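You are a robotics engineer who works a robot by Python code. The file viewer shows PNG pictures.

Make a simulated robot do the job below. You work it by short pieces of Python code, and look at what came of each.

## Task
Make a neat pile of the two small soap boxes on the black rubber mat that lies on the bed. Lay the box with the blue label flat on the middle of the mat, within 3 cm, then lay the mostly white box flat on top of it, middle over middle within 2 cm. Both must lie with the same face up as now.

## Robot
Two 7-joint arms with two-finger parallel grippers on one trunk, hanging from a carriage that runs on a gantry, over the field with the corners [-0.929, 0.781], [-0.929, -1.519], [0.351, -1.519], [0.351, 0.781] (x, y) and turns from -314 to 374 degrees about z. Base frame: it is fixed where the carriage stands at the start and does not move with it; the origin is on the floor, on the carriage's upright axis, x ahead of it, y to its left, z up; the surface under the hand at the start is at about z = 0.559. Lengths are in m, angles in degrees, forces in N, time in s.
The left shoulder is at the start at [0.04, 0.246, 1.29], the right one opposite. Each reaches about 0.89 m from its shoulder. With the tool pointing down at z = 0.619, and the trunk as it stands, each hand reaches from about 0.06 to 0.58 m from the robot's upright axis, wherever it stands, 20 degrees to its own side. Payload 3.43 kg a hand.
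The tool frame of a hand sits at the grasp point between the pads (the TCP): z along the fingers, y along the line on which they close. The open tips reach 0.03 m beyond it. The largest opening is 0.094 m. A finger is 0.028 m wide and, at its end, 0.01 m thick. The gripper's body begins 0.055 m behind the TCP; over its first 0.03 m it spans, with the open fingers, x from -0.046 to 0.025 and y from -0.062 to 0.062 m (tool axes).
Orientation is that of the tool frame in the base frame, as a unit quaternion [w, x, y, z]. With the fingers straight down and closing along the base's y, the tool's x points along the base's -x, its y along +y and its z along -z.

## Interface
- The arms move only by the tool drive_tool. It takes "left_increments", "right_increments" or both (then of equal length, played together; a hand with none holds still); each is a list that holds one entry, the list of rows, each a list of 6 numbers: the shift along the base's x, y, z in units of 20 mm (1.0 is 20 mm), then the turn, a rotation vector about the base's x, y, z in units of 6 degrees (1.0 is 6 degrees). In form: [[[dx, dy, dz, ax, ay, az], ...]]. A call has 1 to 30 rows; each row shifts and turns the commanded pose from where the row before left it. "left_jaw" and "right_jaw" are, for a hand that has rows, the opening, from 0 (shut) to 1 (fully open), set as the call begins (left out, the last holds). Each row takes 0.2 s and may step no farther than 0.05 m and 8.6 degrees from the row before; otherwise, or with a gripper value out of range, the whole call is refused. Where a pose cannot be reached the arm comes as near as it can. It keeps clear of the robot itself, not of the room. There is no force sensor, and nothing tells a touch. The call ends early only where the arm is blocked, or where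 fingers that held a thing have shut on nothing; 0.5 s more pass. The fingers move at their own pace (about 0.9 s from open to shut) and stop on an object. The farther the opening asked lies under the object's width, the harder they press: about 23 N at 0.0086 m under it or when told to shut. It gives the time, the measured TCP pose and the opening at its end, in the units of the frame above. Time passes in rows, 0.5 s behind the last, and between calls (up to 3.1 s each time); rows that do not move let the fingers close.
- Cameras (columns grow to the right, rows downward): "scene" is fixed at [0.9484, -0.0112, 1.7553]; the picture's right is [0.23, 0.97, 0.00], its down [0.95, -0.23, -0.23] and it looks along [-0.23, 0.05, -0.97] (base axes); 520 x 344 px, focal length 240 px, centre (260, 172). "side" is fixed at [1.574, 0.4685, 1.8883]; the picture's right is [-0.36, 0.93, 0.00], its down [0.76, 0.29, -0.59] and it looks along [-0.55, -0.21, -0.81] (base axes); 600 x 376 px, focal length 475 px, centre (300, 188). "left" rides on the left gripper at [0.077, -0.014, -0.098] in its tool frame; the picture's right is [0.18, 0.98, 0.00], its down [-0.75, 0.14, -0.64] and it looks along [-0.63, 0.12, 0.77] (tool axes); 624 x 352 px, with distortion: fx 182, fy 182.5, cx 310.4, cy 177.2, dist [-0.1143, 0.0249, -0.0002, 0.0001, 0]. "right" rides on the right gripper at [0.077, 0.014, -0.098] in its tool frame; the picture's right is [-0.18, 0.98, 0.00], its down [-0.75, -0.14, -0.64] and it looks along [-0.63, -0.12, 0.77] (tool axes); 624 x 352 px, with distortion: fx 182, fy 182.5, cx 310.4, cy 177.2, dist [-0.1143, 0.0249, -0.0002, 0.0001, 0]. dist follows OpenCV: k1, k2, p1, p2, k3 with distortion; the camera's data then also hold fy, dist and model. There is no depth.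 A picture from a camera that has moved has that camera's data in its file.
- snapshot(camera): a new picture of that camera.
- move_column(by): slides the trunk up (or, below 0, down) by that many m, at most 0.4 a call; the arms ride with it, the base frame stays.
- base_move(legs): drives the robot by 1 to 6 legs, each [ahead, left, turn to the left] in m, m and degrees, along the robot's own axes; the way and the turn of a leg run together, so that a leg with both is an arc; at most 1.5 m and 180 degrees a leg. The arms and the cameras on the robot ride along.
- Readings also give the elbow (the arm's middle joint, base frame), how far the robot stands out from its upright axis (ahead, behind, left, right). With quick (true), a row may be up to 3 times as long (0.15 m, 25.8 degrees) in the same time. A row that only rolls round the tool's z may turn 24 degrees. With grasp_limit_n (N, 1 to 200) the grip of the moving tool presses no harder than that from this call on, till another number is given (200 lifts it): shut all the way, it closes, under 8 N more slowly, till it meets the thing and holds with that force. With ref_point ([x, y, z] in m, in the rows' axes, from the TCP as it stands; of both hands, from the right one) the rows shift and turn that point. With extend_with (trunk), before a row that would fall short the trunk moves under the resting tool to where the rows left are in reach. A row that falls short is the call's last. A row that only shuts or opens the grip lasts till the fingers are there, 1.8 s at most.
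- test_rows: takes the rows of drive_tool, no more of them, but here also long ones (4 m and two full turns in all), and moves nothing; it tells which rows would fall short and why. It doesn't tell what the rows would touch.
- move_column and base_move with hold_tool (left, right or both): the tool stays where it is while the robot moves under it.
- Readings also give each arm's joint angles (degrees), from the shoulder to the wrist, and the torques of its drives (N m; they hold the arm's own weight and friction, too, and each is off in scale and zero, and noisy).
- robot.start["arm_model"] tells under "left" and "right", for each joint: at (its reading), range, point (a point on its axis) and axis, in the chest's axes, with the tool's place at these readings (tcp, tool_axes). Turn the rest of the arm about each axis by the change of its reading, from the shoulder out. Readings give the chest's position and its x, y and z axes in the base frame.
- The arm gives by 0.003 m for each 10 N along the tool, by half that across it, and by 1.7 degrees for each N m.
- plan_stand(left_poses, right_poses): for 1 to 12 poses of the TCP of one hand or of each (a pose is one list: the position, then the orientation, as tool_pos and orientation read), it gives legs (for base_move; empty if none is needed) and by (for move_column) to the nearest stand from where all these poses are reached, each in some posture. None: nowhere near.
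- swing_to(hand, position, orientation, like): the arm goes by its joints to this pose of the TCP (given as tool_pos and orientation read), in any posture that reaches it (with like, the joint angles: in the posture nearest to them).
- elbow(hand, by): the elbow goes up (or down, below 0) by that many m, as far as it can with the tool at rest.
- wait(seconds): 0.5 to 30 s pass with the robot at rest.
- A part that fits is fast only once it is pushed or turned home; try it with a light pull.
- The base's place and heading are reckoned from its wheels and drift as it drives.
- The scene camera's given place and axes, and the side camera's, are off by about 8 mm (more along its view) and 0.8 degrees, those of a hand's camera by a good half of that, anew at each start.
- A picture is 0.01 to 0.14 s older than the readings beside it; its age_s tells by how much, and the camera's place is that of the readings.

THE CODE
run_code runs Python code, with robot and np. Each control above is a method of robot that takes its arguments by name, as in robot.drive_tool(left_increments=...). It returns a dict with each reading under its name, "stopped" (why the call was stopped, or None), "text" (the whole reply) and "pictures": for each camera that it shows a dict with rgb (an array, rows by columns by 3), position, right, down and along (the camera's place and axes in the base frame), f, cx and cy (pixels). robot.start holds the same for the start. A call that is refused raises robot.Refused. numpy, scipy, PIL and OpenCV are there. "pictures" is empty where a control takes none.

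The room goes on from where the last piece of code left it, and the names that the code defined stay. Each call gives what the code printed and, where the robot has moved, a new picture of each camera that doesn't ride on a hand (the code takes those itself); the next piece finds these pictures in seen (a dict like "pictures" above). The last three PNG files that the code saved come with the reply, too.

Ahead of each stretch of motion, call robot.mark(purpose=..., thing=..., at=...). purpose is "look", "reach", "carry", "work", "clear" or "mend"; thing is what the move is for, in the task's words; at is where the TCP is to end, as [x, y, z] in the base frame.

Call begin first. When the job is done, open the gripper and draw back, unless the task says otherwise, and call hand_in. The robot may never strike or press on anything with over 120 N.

Request:
begin()

```text
The code runs in /workdir/runs/start0.
time: 0.0
left_tool_pos: [0.4651, 0.4018, 0.7982]
left_orientation: [-0.001, 0.001, 1.0, 0.001]
left_width: 0.0941
left_joint angles: [9.7, 4.1, 18.4, 88.6, 4.8, -99.1, -23.5]
left_joint torques: [17.09, 3.77, 0.45, 11.42, -0.14, -0.02, 0.06]
left_elbow: [0.1267, 0.2807, 0.9628]
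right_tool_pos: [0.4614, -0.0453, 0.8129]
right_orientation: [0.0, 0.0, 1.0, 0.0]
right_width: 0.0939
right_joint angles: [11.3, -6.2, -22.8, 88.1, -6.7, -100.9, 30.1]
right_joint torques: [13.4, -6.22, 0.02, 8.23, -0.04, 0.03, -0.01]
right_elbow: [0.1324, -0.1988, 0.9632]
trunk travel left (down, up): [-0.443, 0.338]
robot x, y, heading: [0.0016, 0.0004, -0.1]
stands out: [0.517, 0.094, 0.464, 0.309]
chest position: [0.0007, -0.0001, 1.2905]
chest axes: [[1.0, 0.0, 0.0], [0.0, 1.0, 0.0], [0.0, 0.0, 1.0]]
at 0 s; pictures: scene, side
```

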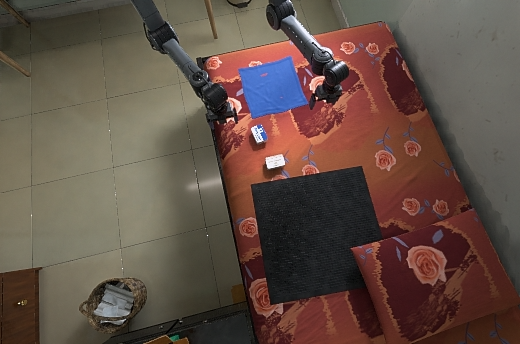

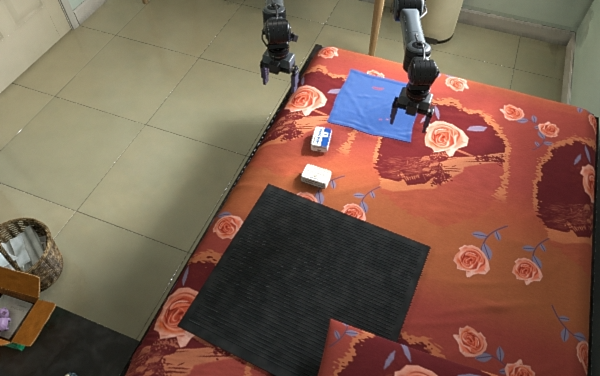

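```python
from PIL import Image
import cv2
S=robot.start
print(S.keys())
P=S['pictures']
for k,v in P.items():
    print(k,{a:b for a,b in v.items() if a!='rgb'})
def crop(p,box,s,name):
    im=Image.fromarray(p['rgb']).crop(box); im=im.resize((im.width*s,im.height*s),Image.BICUBIC); im.save(name)
crop(P['scene'],(220,100,420,320),5,'a.png')
crop(P['side'],(270,110,370,210),10,'b.png')
r=robot.snapshot(camera='right'); print(r['text'])
pr=r['pictures']['right']; print({a:b for a,b in pr.items() if a!='rgb'})
crop(pr,(0,0,624,352),2,'c.png')
print(S['arm_model'])
```

```text
dict_keys(['stopped', 'text', 'time', 'left_tool_pos', 'left_orientation', 'left_width', 'left_joint angles', 'left_joint torques', 'left_elbow', 'right_tool_pos', 'right_orientation', 'right_width', 'right_joint angles', 'right_joint torques', 'right_elbow', 'trunk travel left (down, up)', 'robot x, y, heading', 'stands out', 'chest position', 'chest axes', 'pictures', 'arm_model'])
scene {'position': array([ 0.9484, -0.0112,  1.7553]), 'right': array([0.233 , 0.9725, 0.    ]), 'down': array([ 0.9453, -0.2265, -0.2349]), 'along': array([-0.2284,  0.0547, -0.972 ]), 'f': 240.1, 'cx': 260.0, 'cy': 172.0, 'age_s': 0.059}
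right {'position': array([ 0.3843, -0.0326,  0.9123]), 'right': array([ 1.844e-01,  9.829e-01, -4.000e-04]), 'down': array([ 0.7536, -0.1411,  0.642 ]), 'along': array([ 0.631 , -0.1186, -0.7667]), 'f': 182.0, 'cx': 310.4, 'cy': 177.2, 'fy': 182.5, 'dist': array([-1.143e-01,  2.490e-02, -2.000e-04,  1.000e-04,  0.000e+00]), 'model': 'radial', 'age_s': 0.021}
left {'position': array([0.3904, 0.3868, 0.8969]), 'right': array([-1.825e-01,  9.832e-01,  1.000e-04]), 'down': array([0.7542, 0.1399, 0.6415]), 'along': array([ 0.6308,  0.1172, -0.7672]), 'f': 182.0, 'cx': 310.4, 'cy': 177.2, 'fy': 182.5, 'dist': array([-1.143e-01,  2.490e-02, -2.000e-04,  1.000e-04,  0.000e+00]), 'model': 'radial', 'age_s': 0.025}
side {'position': array([1.574 , 0.4685, 1.8883]), 'right': array([-0.3632,  0.9317,  0.    ]), 'down': array([ 0.7554,  0.2944, -0.5854]), 'along': array([-0.5454, -0.2126, -0.8107]), 'f': 474.7, 'cx': 300.0, 'cy': 188.0, 'age_s': 0.095}
taken
{'position': array([ 0.3843, -0.0326,  0.9123]), 'right': array([ 1.844e-01,  9.829e-01, -4.000e-04]), 'down': array([ 0.7536, -0.1411,  0.642 ]), 'along': array([ 0.631 , -0.1186, -0.7667]), 'f': 182.0, 'cx': 310.4, 'cy': 177.2, 'fy': 182.5, 'dist': array([-1.143e-01,  2.490e-02, -2.000e-04,  1.000e-04,  0.000e+00]), 'model': 'radial', 'age_s': 0.021}
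{'left': {'at': [9.68, 4.05, 18.35, 88.63, 4.77, -99.13, -23.47], 'range': [[-66.0, 170.0], [-23.0, 147.0], [-147.0, 147.0], [2.0, 144.0], [-84.0, 84.0], [-115.0, 115.0], [-172.0, 172.0]], 'point': [[0.04, 0.1732, 0.0], [0.04, 0.2462, 0.0], [0.057, 0.2534, -0.0999], [0.126, 0.28, -0.3274], [0.3953, 0.3713, -0.3136], [0.4661, 0.402, -0.3012], [0.4661, 0.402, -0.3562]], 'axis': [[0.0, -1.0, 0.0], [0.9858, 0.0, 0.1682], [-0.1677, -0.0707, 0.9833], [0.3217, -0.9468, -0.0132], [-0.1455, -0.0632, 0.9873], [0.3983, -0.9172, 0.0], [0.0001, 0.0, 1.0]], 'slides': [False, False, False, False, False, False, False], 'tcp': [0.4661, 0.402, -0.4912], 'tool_axes': [[-1.0, 0.0, 0.0001], [0.0, 1.0, 0.0], [-0.0001, 0.0, -1.0]]}, 'right': {'at': [11.28, -6.2, -22.76, 88.06, -6.72, -100.93, 30.13], 'range': [[-66.0, 170.0], [-23.0, 147.0], [-147.0, 147.0], [2.0, 144.0], [-84.0, 84.0], [-115.0, 115.0], [-172.0, 172.0]], 'point': [[0.04, -0.1732, 0.0], [0.04, -0.2462, 0.0], [0.0598, -0.2352, -0.0991], [0.1339, -0.1976, -0.3234], [0.3944, -0.0848, -0.3008], [0.4608, -0.0463, -0.286], [0.4608, -0.0463, -0.341]], 'axis': [[0.0, -1.0, 0.0], [-0.9807, 0.0, -0.1956], [0.1945, 0.1079, -0.9749], [0.3989, -0.9167, -0.0219], [0.1641, 0.0949, -0.9819], [0.5018, -0.865, 0.0003], [0.0001, -0.0003, -1.0]], 'slides': [False, False, False, False, False, False, False], 'tcp': [0.4608, -0.0463, -0.476], 'tool_axes': [[-1.0, 0.0002, -0.0001], [0.0002, 1.0, -0.0003], [0.0001, -0.0003, -1.0]]}}
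at 0 s; pictures: a.png, b.png, c.png
```

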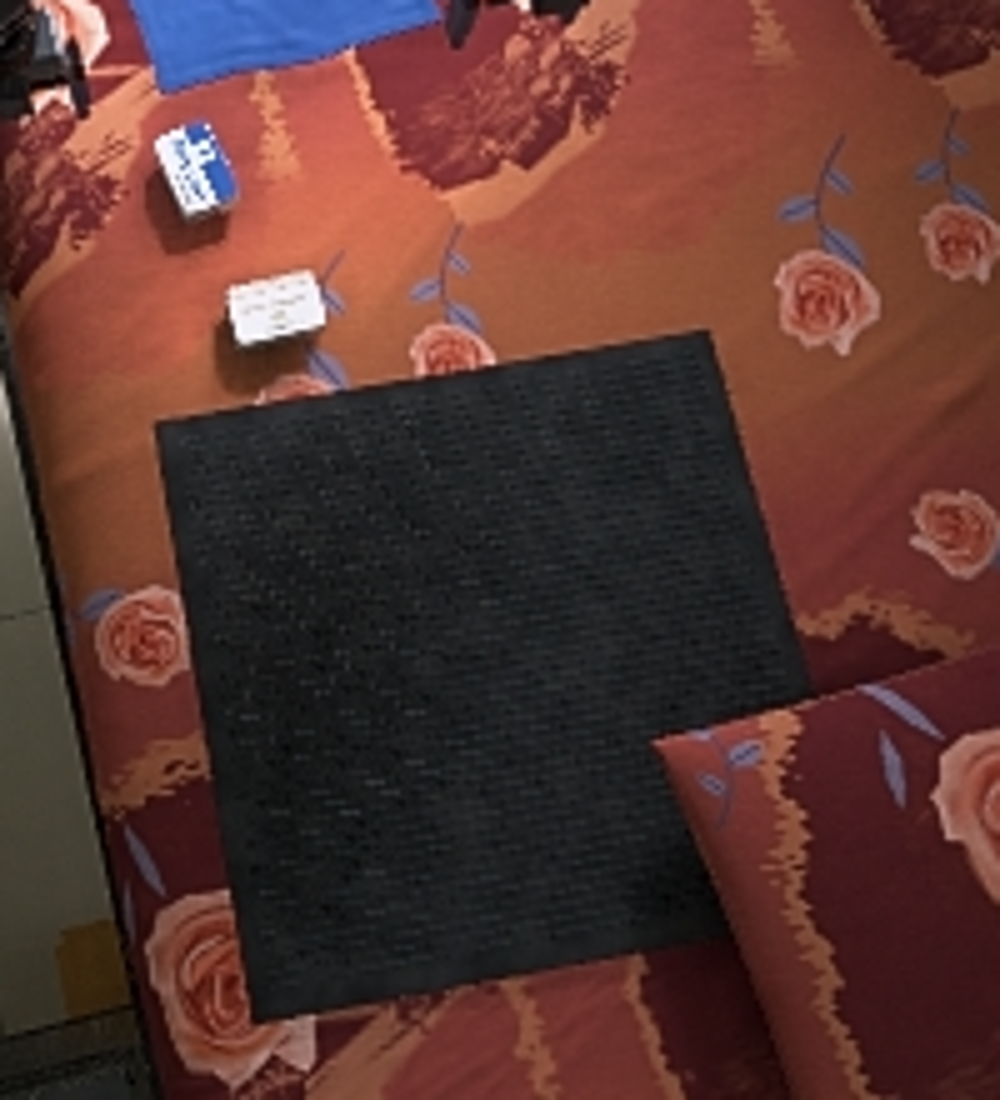

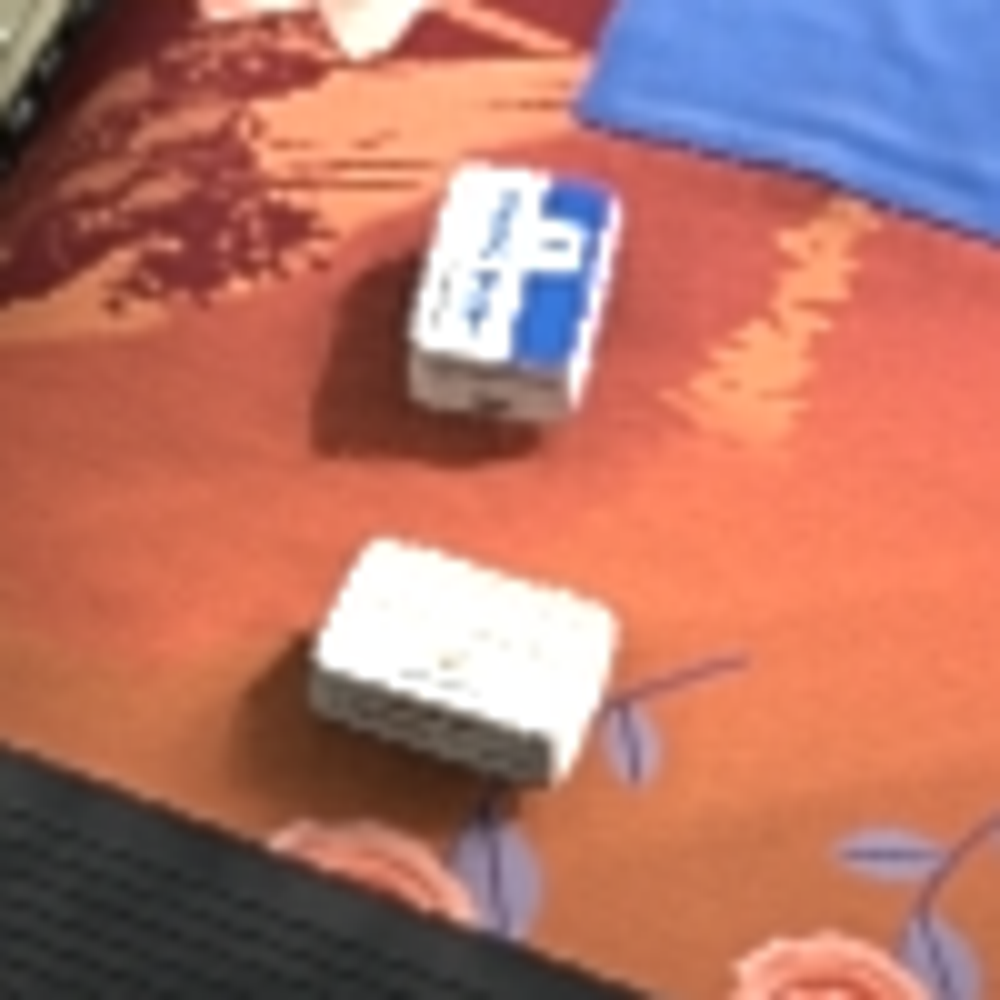

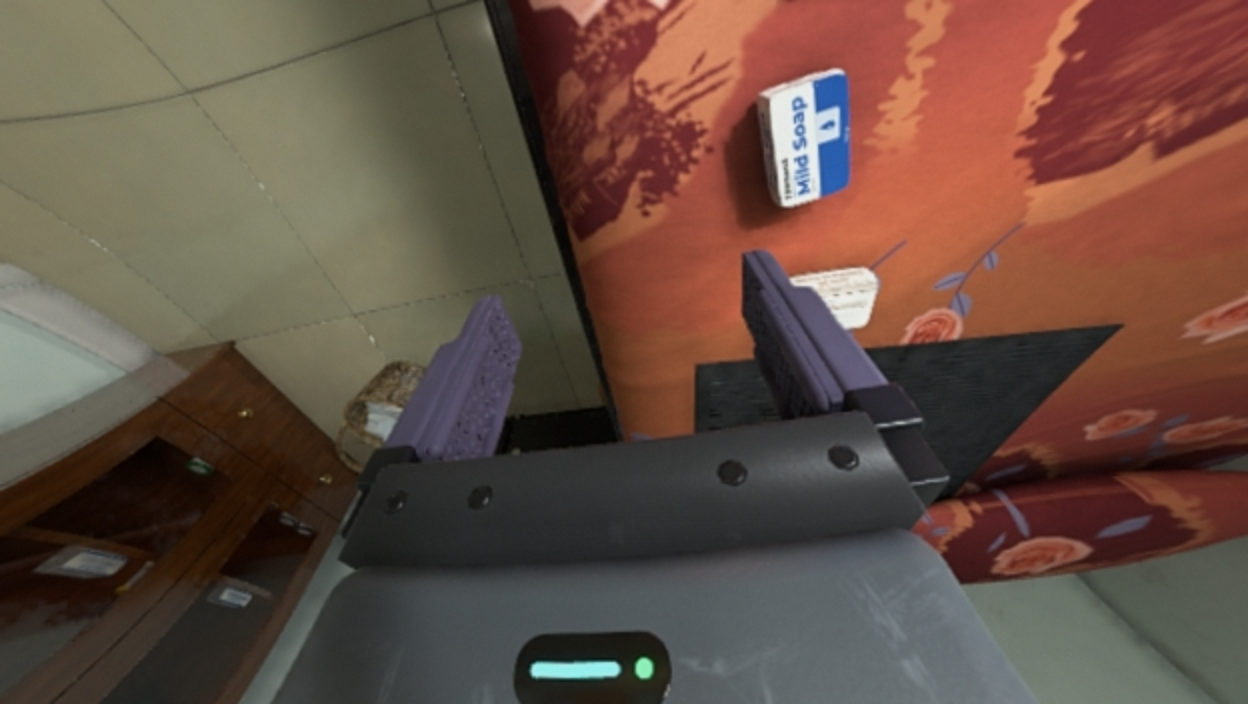

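```python
pl=robot.snapshot(camera='left')['pictures']['left']
crop(pl,(0,0,624,352),2,'a.png')
crop(pr,(340,20,460,200),6,'b.png')
crop(P['side'],(160,170,450,376),4,'c.png')
```

```text
at 0 s; pictures: a.png, b.png, c.png
```

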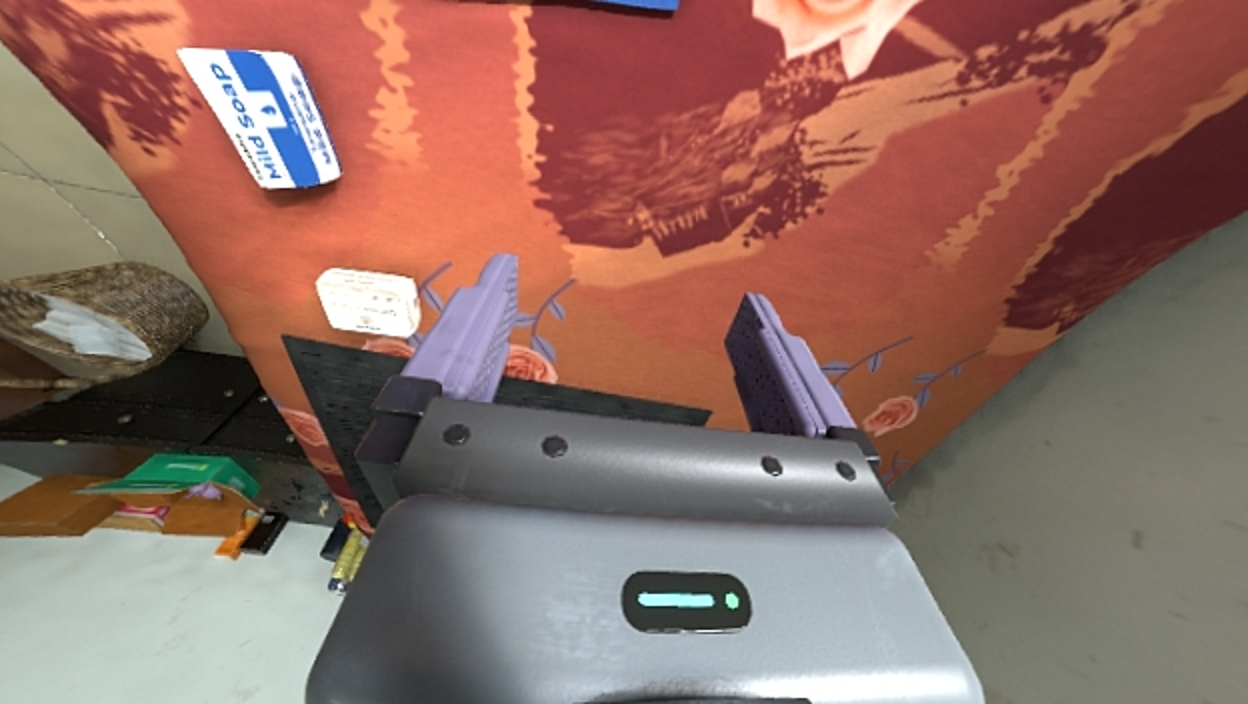

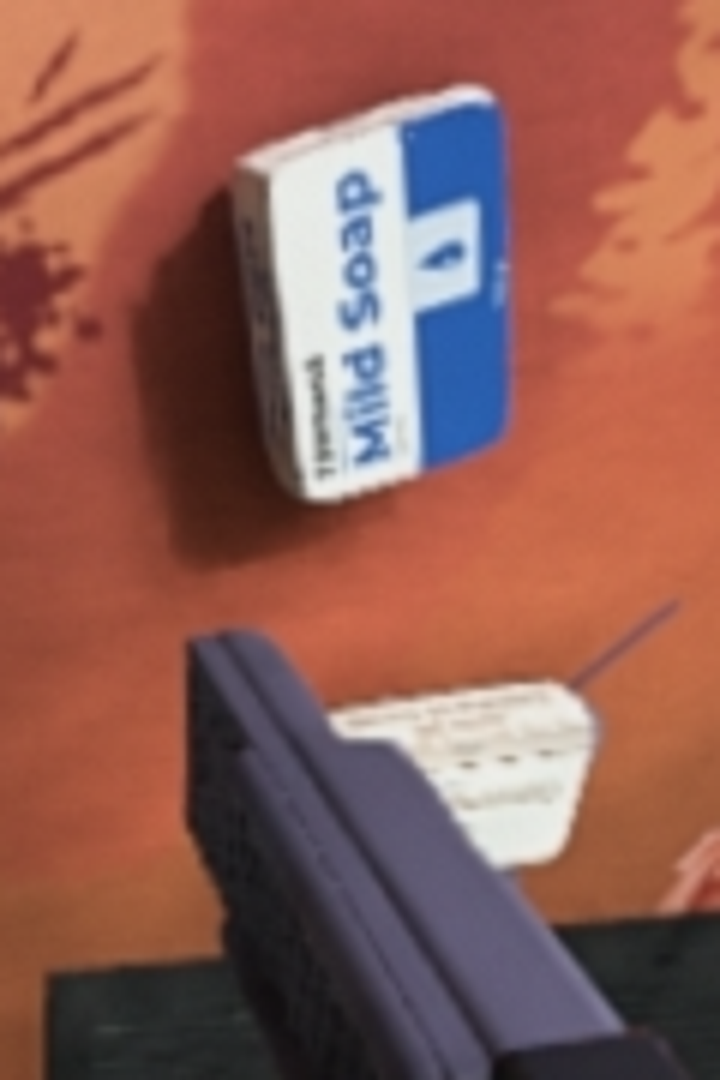

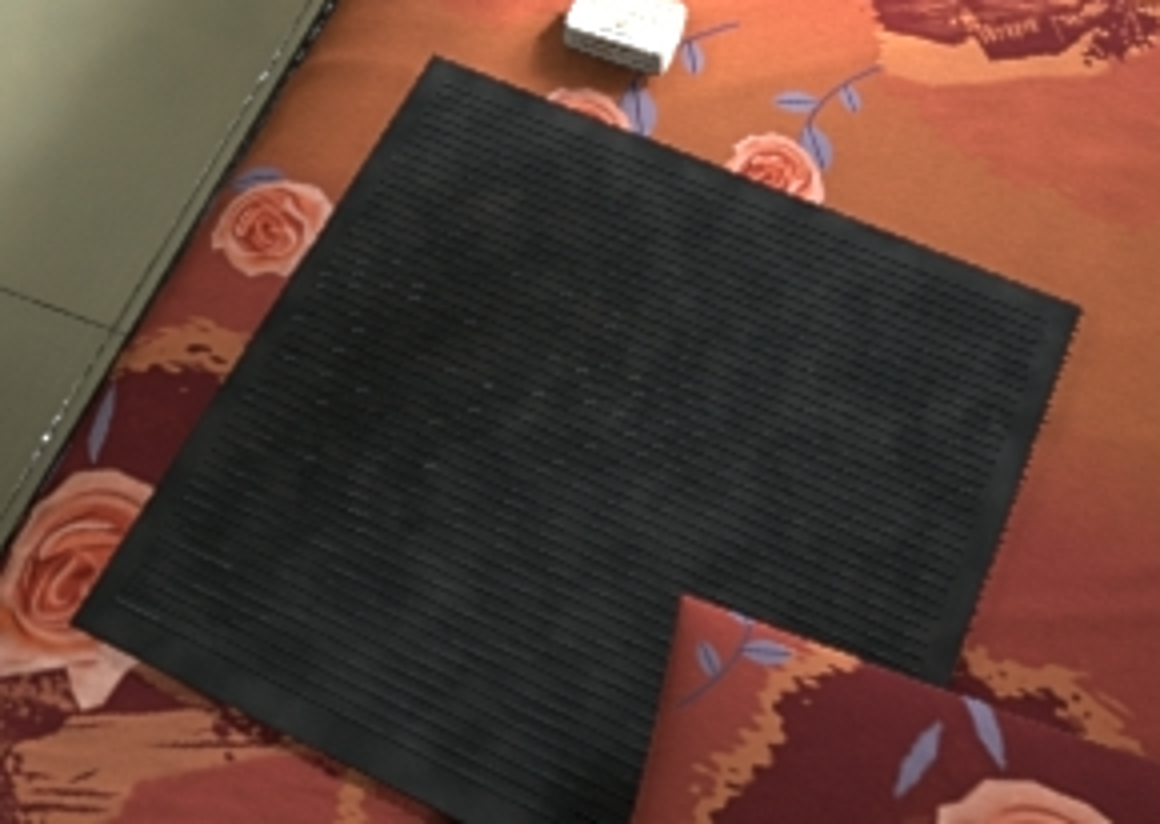

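```python
def ray(p,u,v):
    if 'dist' in p:
        K=np.array([[p['f'],0,p['cx']],[0,p['fy'],p['cy']],[0,0,1.]])
        x,y=cv2.undistortPointsIter(np.array([[[u,v]]],float),K,np.array(p['dist']),None,None,(3,100,1e-10))[0,0]
    else:
        x,y=(u-p['cx'])/p['f'],(v-p['cy'])/p['f']
    d=p['along']+x*p['right']+y*p['down']
    return np.array(p['position']),d/np.linalg.norm(d)
def onz(p,u,v,z):
    o,d=ray(p,u,v); return o+d*(z-o[2])/d[2]
def proj(p,X):
    d=np.array(X)-p['position']; x,y,z=d@p['right'],d@p['down'],d@p['along']; x/=z;y/=z
    if 'dist' in p:
        k1,k2,p1,p2,k3=p['dist']; r=x*x+y*y; s=1+k1*r+k2*r*r+k3*r**3
        x,y=x*s+2*p1*x*y+p2*(r+2*x*x),y*s+p1*(r+2*y*y)+2*p2*x*y
    return np.array([p['cx']+p['f']*x,p['cy']+p.get('fy',p['f'])*y])
def tri(obs):
    A=np.zeros((3,3));b=np.zeros(3)
    rs=[ray(*o) for o in obs]
    for o,d in rs:
        M=np.eye(3)-np.outer(d,d);A+=M;b+=M@o
    X=np.linalg.solve(A,b)
    return X,[round(float(np.linalg.norm(np.cross(X-o,d))),4) for o,d in rs]
np.set_printoptions(precision=4,suppress=True)
sc,sd=P['scene'],P['side']
def Z(p,x0,y0,s): return lambda X,Y:(p,x0+X/s,y0+Y/s)
a=Z(sc,220,100,5);b=Z(sd,160,170,4);b2=Z(sd,270,110,10);R=Z(pr,0,0,2);R2=Z(pr,340,20,6);L=Z(pl,0,0,2)
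obs={'m1':[a(156,424),b(434,55),R2(47,976),L(281,334)],
'm2':[a(710,330),b(1082,308),R(1124,323),L(713,410)],
'm3':[a(253,1023),b(70,623)],
'stem1':[a(343,251),b2(748,660),R2(680,602),L(452,263)],
'stem2':[a(459,227),b(879,67),R(1023,225),L(576,280)],
'logo':[a(203,154),b2(555,247),R2(443,258),L(267,109)],
'cloth':[a(164,93),b2(578,115)],
'pillow':[a(653,741),b(682,596)],
}
for k,o in obs.items():
    print(k,*tri(o)); print('   ',[onz(*q,0.559)[:2] for q in o])
crop(pl,(70,10,230,180),6,'a.png')
```

```text
m1 [0.7132 0.0056 0.559 ] [0.0118, 0.0114, 0.0014, 0.0023]
    [array([ 0.7217, -0.0027]), array([0.7025, 0.0112]), array([0.7113, 0.0054]), array([0.714 , 0.0081])]
m2 [0.7493 0.5856 0.556 ] [0.0117, 0.0067, 0.0043, 0.0014]
    [array([0.7589, 0.5751]), array([0.7444, 0.5891]), array([0.7458, 0.5868]), array([0.7443, 0.5841])]
m3 [ 1.2679 -0.0324  0.5754] [0.01, 0.01]
    [array([ 1.2784, -0.041 ]), array([ 1.2589, -0.0298])]
stem1 [0.5796 0.2419 0.5558] [0.0133, 0.0089, 0.0037, 0.0032]
    [array([0.5879, 0.2293]), array([0.5739, 0.2478]), array([0.5759, 0.2426]), array([0.5799, 0.2456])]
stem2 [0.5799 0.3703 0.5554] [0.0158, 0.0081, 0.0051, 0.0039]
    [array([0.5907, 0.355 ]), array([0.5745, 0.3751]), array([0.5767, 0.3725]), array([0.5779, 0.3743])]
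logo [0.4504 0.1208 0.5886] [0.0144, 0.0106, 0.0047, 0.0024]
    [array([0.4476, 0.1121]), array([0.4146, 0.1195]), array([0.4528, 0.1387]), array([0.4585, 0.0963])]
cloth [0.3595 0.0971 0.5597] [0.0127, 0.0127]
    [array([0.3688, 0.0875]), array([0.3472, 0.105 ])]
pillow [1.1146 0.3702 0.6342] [0.008, 0.008]
    [array([1.1308, 0.3886]), array([1.0814, 0.3708])]
at 0 s; pictures: a.png
```

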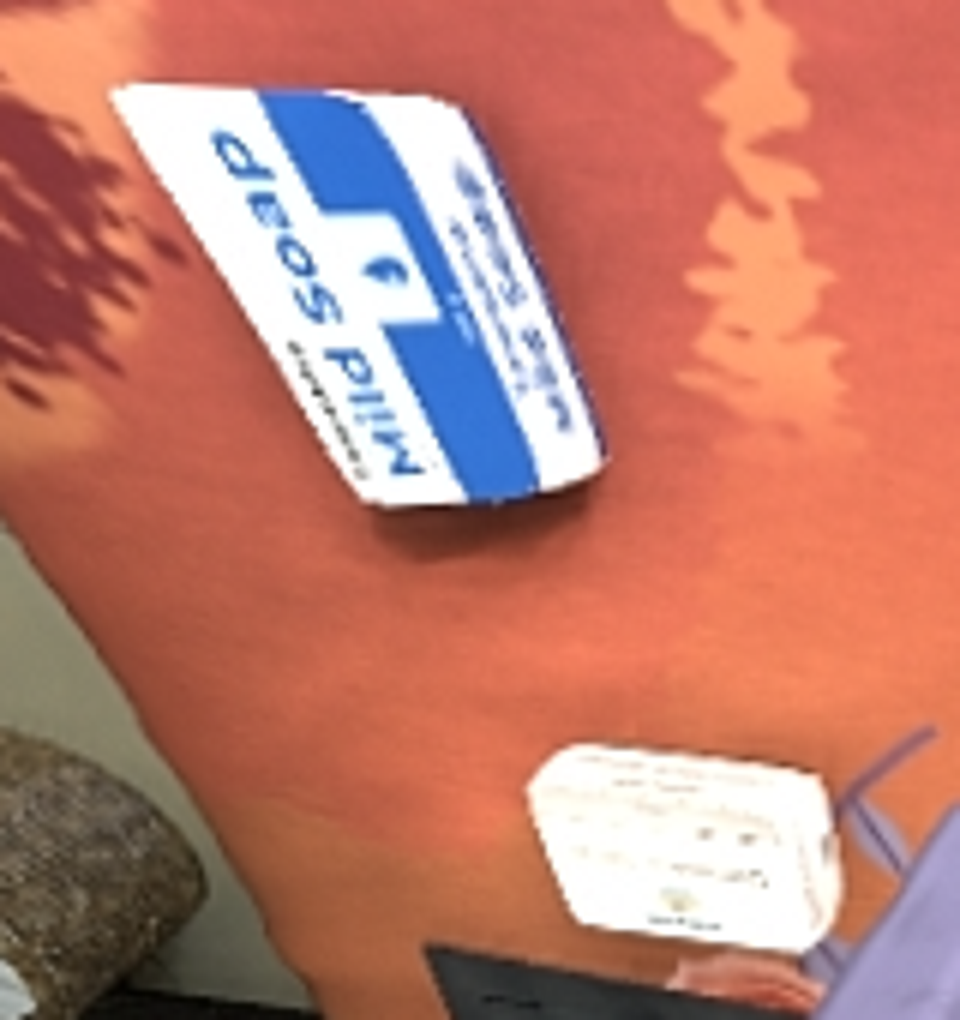

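```python
from scipy.optimize import least_squares
from scipy.spatial.transform import Rotation as Rot
L2=Z(pl,70,10,6)
obs['logo'][3]=L2(385,270); obs['stem1'][3]=L2(937,730); obs['m1'][3]=L2(424,944)
obs['bl1']=[b2(549,182),R2(399,124),L2(258,91)]
obs['bl2']=[b2(510,362),R2(423,472),L2(470,502)]
del obs['pillow']
cams={id(sc):0,id(sd):1,id(pr):2,id(pl):3}
def adj(p,v):
    q=dict(p); Rm=Rot.from_rotvec(v[3:]).as_matrix()
    q['position']=p['position']+v[:3]
    for k in('right','down','along'): q[k]=Rm@p[k]
    return q
names=list(obs)
X0=np.array([tri(obs[n])[0] for n in names])
def res(x):
    c=x[:24].reshape(4,6);X=x[24:].reshape(-1,3);r=[]
    for i in range(4):
        s=1 if i<2 else .55
        r+=list(c[i,:3]/(0.006*s))+list(c[i,3:]/np.radians(0.5*s))
    for n,Xi in zip(names,X):
        for p,u,v in obs[n]:
            r+=list((proj(adj(p,c[cams[id(p)]]),Xi)-[u,v])/0.5)
        if n in('stem1','stem2','cloth'): r.append((Xi[2]-0.558)/0.003)
    r.append((X[0,2]-X[2,2])/0.001);r.append((X[0,2]-X[1,2])/0.001)
    return np.array(r)
so=least_squares(res,np.r_[np.zeros(24),X0.ravel()])
c=so.x[:24].reshape(4,6);XX=dict(zip(names,so.x[24:].reshape(-1,3)))
print(so.cost,c);print(XX)
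mid=(XX['m2']+XX['m3'])/2; e1=XX['m3']-XX['m1'];e2=XX['m2']-XX['m1']
print('mid',mid,np.linalg.norm(e1),np.linalg.norm(e2),np.degrees(np.arctan2(e1[1],e1[0])),np.degrees(np.arctan2(e2[1],e2[0])))
scA,sdA,prA,plA=[adj(p,c[i]) for i,p in enumerate((sc,sd,pr,pl))]
def ortho(p,cx,cy,z,half=0.08,n=480):
    # top view: picture right = +y, down = +x
    g=(np.arange(n)+.5)/n*2*half-half
    Y,X=np.meshgrid(cy+g,cx+g)
    d=np.stack([X,Y,np.full_like(X,z)],-1).reshape(-1,3)
    uv=proj(p,d)
    im=cv2.remap(p['rgb'],(uv[0]-.5).reshape(n,n).astype('f4'),(uv[1]-.5).reshape(n,n).astype('f4'),cv2.INTER_CUBIC)
    im=im.copy()
    for t in np.arange(-half,half+1e-6,0.02):
        for s in np.arange(-half,half+1e-6,0.02):
            cv2.circle(im,(int((t+half)/2/half*n),int((s+half)/2/half*n)),1,(0,255,0),-1)
    cv2.drawMarker(im,(n//2,n//2),(255,0,255),cv2.MARKER_CROSS,14)
    return im
Image.fromarray(np.vstack([np.hstack([ortho(p,0.46,0.11,0.59) for p in(sdA,prA,plA)]),np.hstack([ortho(p,0.625,0.16,0.59) for p in(sdA,scA,plA)])])).save('a.png')
crop(sd,(230,0,470,140),5,'b.png')
print('bed edge',onz(scA,387,25,.559),onz(scA,470,200,.559))
```

```text
9.884816743965654 [[-0.002   0.0039 -0.0007  0.0056  0.0079 -0.0031]
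 [ 0.0022 -0.0004  0.0026  0.0009 -0.0017  0.0053]
 [ 0.0028  0.001  -0.0029  0.001  -0.0007  0.0006]
 [-0.0029 -0.002   0.002   0.0046 -0.0008 -0.0042]]
{'m1': array([0.7104, 0.0069, 0.5596]), 'm2': array([0.7472, 0.5854, 0.559 ]), 'm3': array([ 1.2657, -0.0311,  0.5596]), 'stem1': array([0.5781, 0.2432, 0.5578]), 'stem2': array([0.5779, 0.372 , 0.5577]), 'logo': array([0.449 , 0.123 , 0.5912]), 'cloth': array([0.3543, 0.0997, 0.5588]), 'bl1': array([0.4168, 0.1089, 0.5896]), 'bl2': array([0.5063, 0.1247, 0.5908])}
mid [1.0064 0.2771 0.5593] 0.5566412859065042 0.5797006635099485 -3.912592964965121 86.35975221306897
bed edge [-0.0585  1.0361  0.559 ] [1.0431 1.0551 0.559 ]
at 0 s; pictures: a.png, b.png
```

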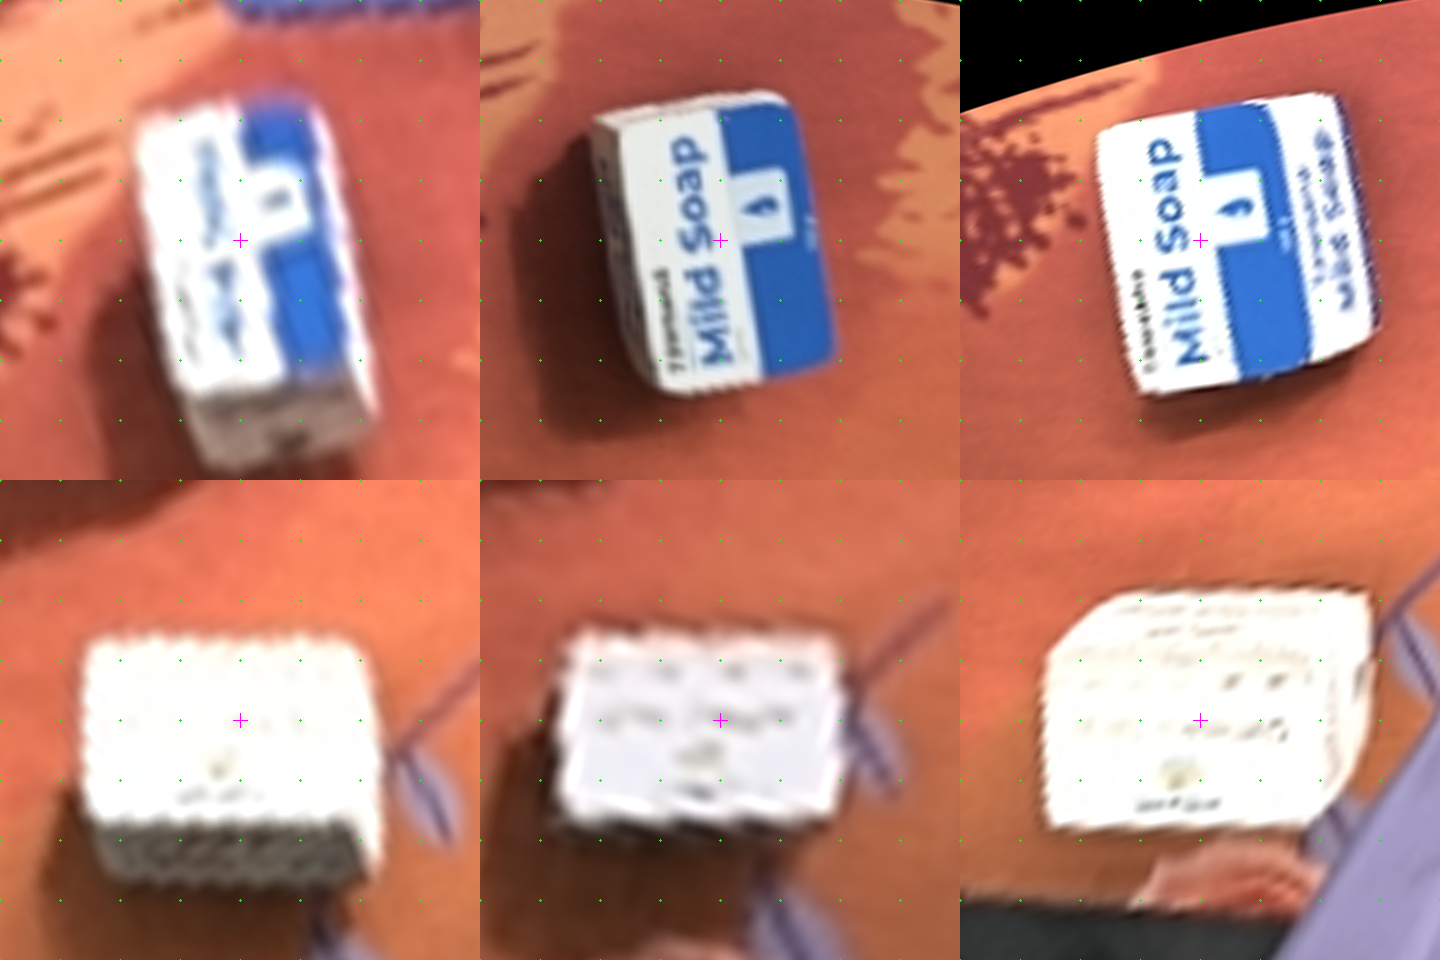

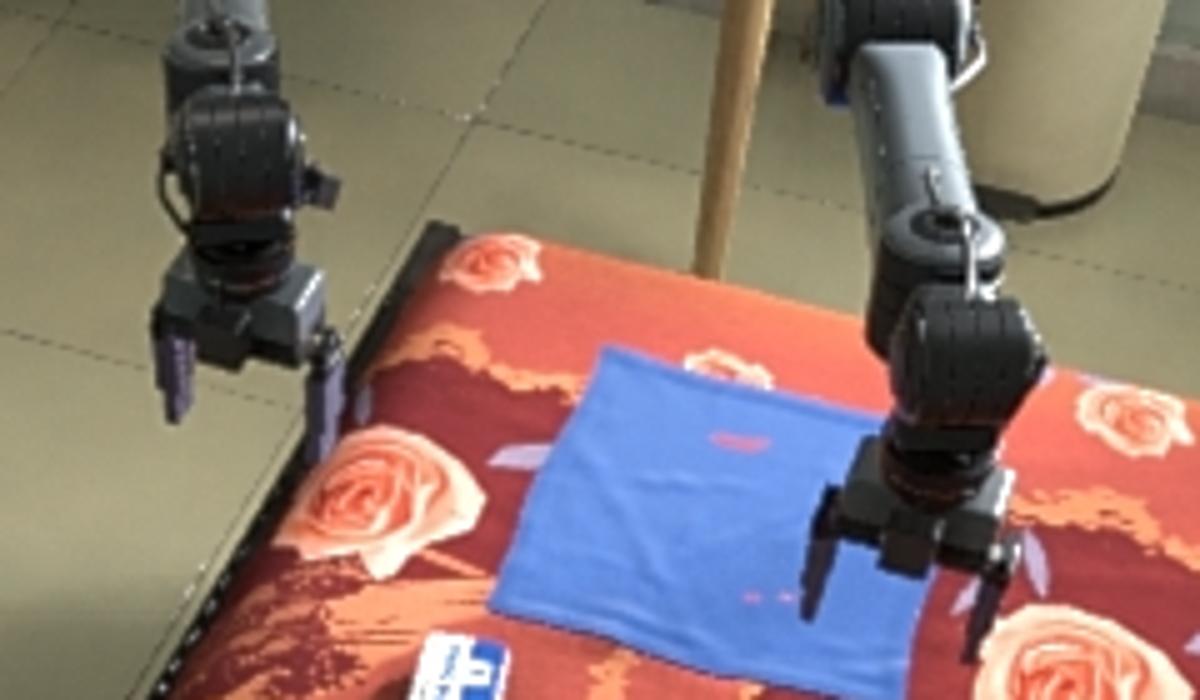

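```python
from scipy.interpolate import BSpline
R0=Rot.from_quat([0,1,0,0])
def ori(yaw): return Rot.from_euler('z',yaw,degrees=True)*R0
def q_of(Rm): x,y,z,w=Rm.as_quat(); return [w,x,y,z]
def R_of(q): return Rot.from_quat([q[1],q[2],q[3],q[0]])
st=S
def path(p0,Ra,ctrl,Rb,v=0.04,w=7.5,rspan=(0,1),nmin=3):
    pts=np.array([p0]+list(ctrl),float);k=min(2,len(pts)-1)
    t=np.r_[np.zeros(k),np.linspace(0,1,len(pts)-k+1),np.ones(k)]
    C=BSpline(t,pts,k)(np.linspace(0,1,600));s=np.r_[0,np.cumsum(np.linalg.norm(np.diff(C,axis=0),axis=1))]
    rv=(Rb*Ra.inv()).as_rotvec(degrees=True)
    for n in range(nmin,31):
        u=(np.arange(n)+.5)/n; vel=np.minimum(1,np.minimum(u,1-u)/0.25); f=np.r_[0,np.cumsum(vel)]/vel.sum()
        Q=np.stack([np.interp(f*s[-1],s,C[:,i]) for i in range(3)],1)
        g=np.clip((f-rspan[0])/(rspan[1]-rspan[0]),0,1)
        dP=np.diff(Q,axis=0);dR=np.diff(g)[:,None]*rv
        if np.linalg.norm(dP,axis=1).max()<=v and np.linalg.norm(dR,axis=1).max()<=w: break
    return np.hstack([dP/0.02,dR/6]).tolist()
def lpath(ctrl,yaw,**k): return path(st['left_tool_pos'],R_of(st['left_orientation']),ctrl,ori(yaw),**k)
B=np.array([0.4615,0.111]);W=np.array([0.629,0.154]);M=mid[:2]
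rows=lpath([[B[0],B[1]+0.03,0.72],[B[0],B[1],0.655]],10)
print(len(rows))
print(robot.test_rows(left_increments=[rows+[[0,0,-2.9,0,0,0]]])['text'])
ps=[[*M,0.60]+q_of(ori(-3.8)),[*M,0.72]+q_of(ori(-3.8)),[*W,0.597]+q_of(ori(-89)),[*W,0.70]+q_of(ori(-89))]
print(robot.plan_stand(left_poses=ps)['text'])
am=S['arm_model']['left']
def fk(q):
    Rm=np.eye(3);t=np.zeros(3);pts=[]
    for i in range(7):
        p=np.array(am['point'][i]);a_=np.array(am['axis'][i]);pts.append(Rm@p+t)
        Ri=Rot.from_rotvec(a_/np.linalg.norm(a_)*np.radians(q[i]-am['at'][i])).as_matrix()
        t=t+Rm@(p-Ri@p);Rm=Rm@Ri
    return Rm@np.array(am['tcp'])+t,Rm@np.array(am['tool_axes']).T,pts
def ik(p,yaw,C,th,dz,q0=None):
    q0=np.array(am['at'] if q0 is None else q0)
    Rz=Rot.from_euler('z',-th,degrees=True);pt=Rz.apply(np.array(p)-[C[0],C[1],1.29+dz]);Rt=Rz*ori(yaw)
    def r(q):
        P_,R_,_=fk(q);return np.r_[(P_-pt)*100,(Rot.from_matrix(R_)*Rt.inv()).as_rotvec()*20,(q-q0)*0.001]
    rg=np.array(am['range']);s=least_squares(r,q0,bounds=(rg[:,0],rg[:,1]))
    return s.x,np.linalg.norm(s.fun[:3])/100
for C,th,dz in[((.345,.15),-20,-.1),((.345,.2),-30,-.1),((.345,.2),-35,-.12),((.345,.2),-45,-.05),((.345,.2),-55,0),((.345,.1),-15,-.15)]:
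    print(C,th,dz);q=None
    for p,y in[([*M,.6],-3.8),([*M,.72],-3.8),([*W,.68],-89),([*W,.597],-89),([*W,.597],91)]:
        q,e=ik(p,y,C,th,dz,q);print('  ',q.round(),round(e,4))
```

```text
11
every row is in reach
legs: [[0.3476, 0.15, 0.0], [0.0, 0.0, -15.0]]
by: -0.4
(0.345, 0.15) -20 -0.1
   [ 33.   3.  11.  40.  11. -73.  -6.] 0.0
   [ 28.   5.   6.  68.  14. -96.  -5.] 0.0
   [-19.   9. -27. 117. -10. -96. -30.] 0.0
   [-17.  11. -30. 103.  -9. -83. -29.] 0.0
   [  17.   27.  -61.   96.  -73.  -61. -118.] 0.0
(0.345, 0.2) -30 -0.1
   [ 25.   5.  17.  52.  15. -77.  -5.] 0.0
   [ 21.   7.  11.  76.  16. -99.  -3.] 0.0
   [-19.  10. -28. 117.  -6. -96. -23.] 0.0
   [-17.  11. -30. 103.  -5. -83. -22.] 0.0
   [  16.   27.  -60.   96.  -73.  -61. -109.] 0.0
(0.345, 0.2) -35 -0.12
   [ 19.   6.  22.  63.  16. -83.  -7.] 0.0
   [  17.    9.   17.   84.   17. -103.   -4.] 0.0
   [-22.  10. -25. 123.  -5. -98. -23.] 0.0
   [-21.  11. -26. 109.  -4. -85. -22.] 0.0
   [  12.   29.  -53.  102.  -81.  -63. -101.] 0.0
(0.345, 0.2) -45 -0.05
   [ 16.   8.  37.  56.  12. -73.  -8.] 0.0
   [ 10.   8.  33.  82.  14. -94.  -6.] 0.0
   [-29.  11. -17. 116.  -7. -85. -17.] 0.0
   [-25.  11. -20. 100.  -5. -73. -16.] 0.0
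   [   8.   37.  -61.   96.  -49.  -57. -115.] 0.0
(0.345, 0.2) -55 0
   [ 12.  11.  52.  48.   7. -64.  -8.] 0.0
   [  6.   6.  49.  79.   9. -87.  -7.] 0.0
   [-35.   9. -11. 110.  -3. -74. -16.] 0.0
   [-29.   8. -13.  92.  -2. -63. -17.] 0.0
   [-27. -23.  11.  91.  27. -56. 102.] 0.0
(0.345, 0.1) -15 -0.15
   [ 33.   4.   9.  49.  11. -82.  -9.] 0.0
   [  31.    6.    5.   70.   12. -102.   -8.] 0.0
   [ -22.    8.  -23.  127.   -7. -103.  -42.] 0.0
   [-22.  11. -25. 114.  -7. -90. -41.] 0.0
   [  27.   33.  -69.  107.  -84.  -54. -103.] 0.0
at 0 s; pictures: scene, side
```

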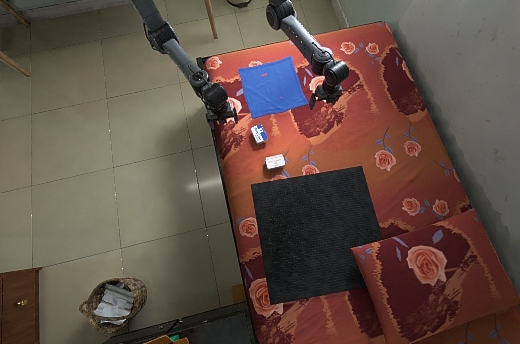

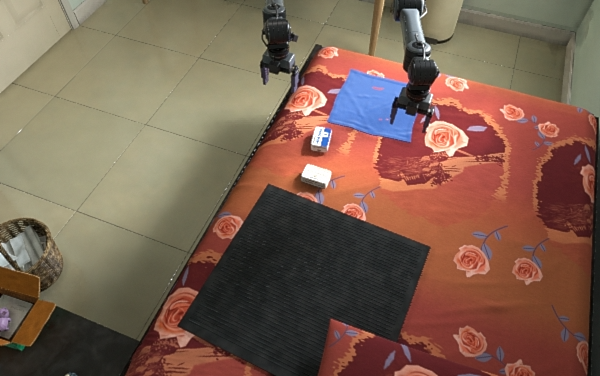

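```python
def snap(c='left'): return robot.snapshot(camera=c)['pictures'][c]
robot.mark(purpose='reach',thing='soap box with the blue label',at=[B[0],B[1],0.596])
st=robot.drive_tool(left_increments=[rows],left_jaw=1.0)
print(st['text'])
p1=snap();crop(p1,(0,0,624,352),2,'a.png')
Image.fromarray(ortho(p1,B[0],B[1],0.591,n=800)).save('b.png')
```

```text
time: 2.7
left_tool_pos: [0.4621, 0.1096, 0.6568]
left_orientation: [-0.001, -0.089, 0.996, 0.001]
left_width: 0.0941
left_joint angles: [11.0, -8.0, -15.2, 62.8, 18.4, -74.9, 8.9]
left_joint torques: [16.61, -3.63, -0.52, 11.18, -0.12, -0.15, 0.07]
left_elbow: [0.1335, 0.1924, 0.9697]
right_tool_pos: [0.4614, -0.0453, 0.8129]
right_orientation: [0.0, 0.0, 1.0, 0.0]
right_width: 0.0939
right_joint angles: [11.3, -6.2, -22.8, 88.1, -6.7, -100.9, 30.1]
right_joint torques: [13.32, -6.3, 0.05, 8.05, -0.06, 0.01, -0.01]
right_elbow: [0.1324, -0.1988, 0.9632]
left joints allow a turn about the tool's z of: [340.0, -10.0]
trunk travel left (down, up): [-0.443, 0.338]
robot x, y, heading: [0.0016, 0.0004, -0.1]
stands out: [0.513, 0.094, 0.311, 0.309]
chest position: [0.0007, -0.0001, 1.2905]
chest axes: [[1.0, 0.0, 0.0], [0.0, 1.0, 0.0], [0.0, 0.0, 1.0]]
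at 3 s; pictures: scene, side, a.png, b.png
```

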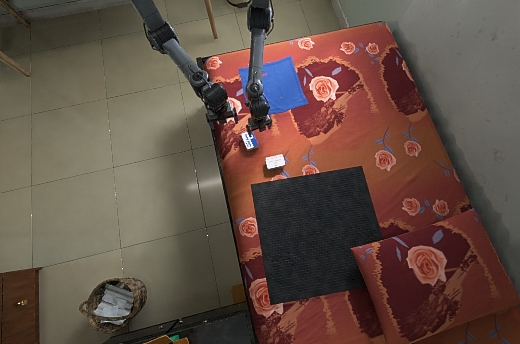

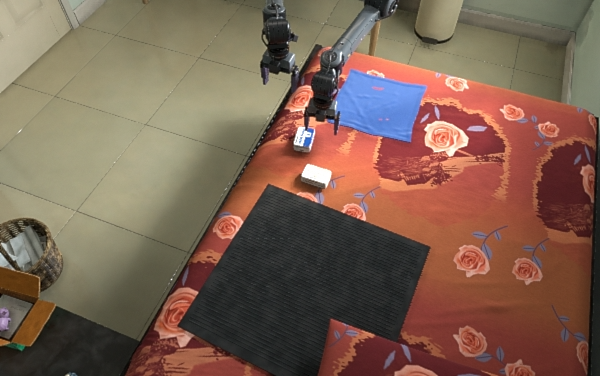

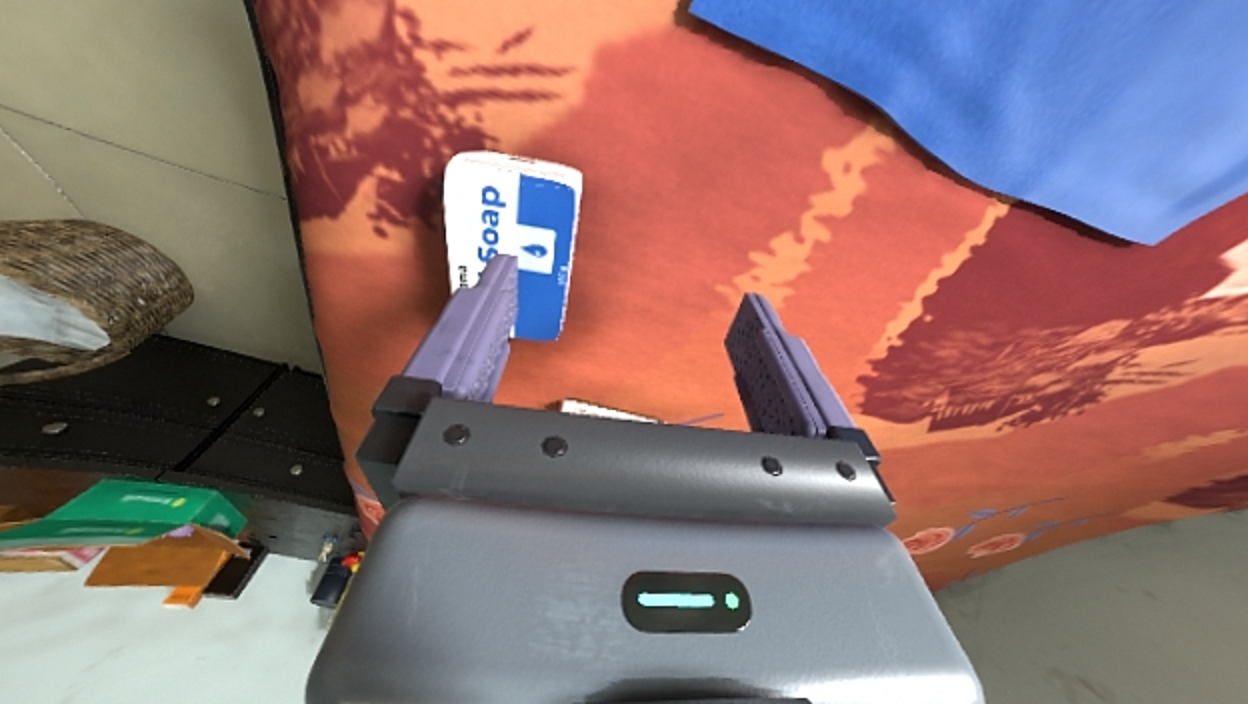

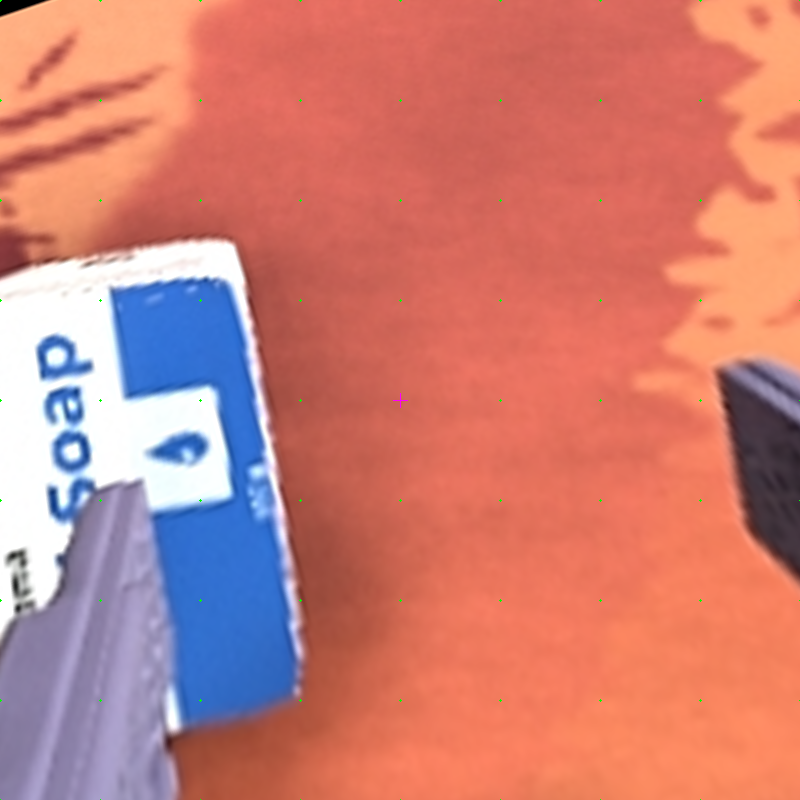

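```python
sd1=adj(snap('side'),c[1]);sc1=adj(snap('scene'),c[0]);pr1=adj(snap('right'),c[2])
# carry the left camera's offset along in its own frame
def camR(p): return np.array([p['right'],p['down'],p['along']]).T
def adjL(p):
    T=camR(p)@camR(pl).T
    return adj(p,np.r_[T@c[3,:3],T@c[3,3:]])
p1=snap()
Image.fromarray(np.vstack([np.hstack([ortho(p,0.483,0.054,0.591) for p in(sd1,pr1,adjL(p1))]),np.hstack([ortho(sd1,*W,0.591),ortho(sc1,*W,0.591),ortho(p1,0.483,0.054,0.591)])])).save('a.png')
Image.fromarray(np.clip(np.abs(sd1['rgb'].astype(int)-sd['rgb'])*2,0,255).astype('u1')).resize((1200,752)).save('b.png')
```

```text
at 3 s; pictures: a.png, b.png
```

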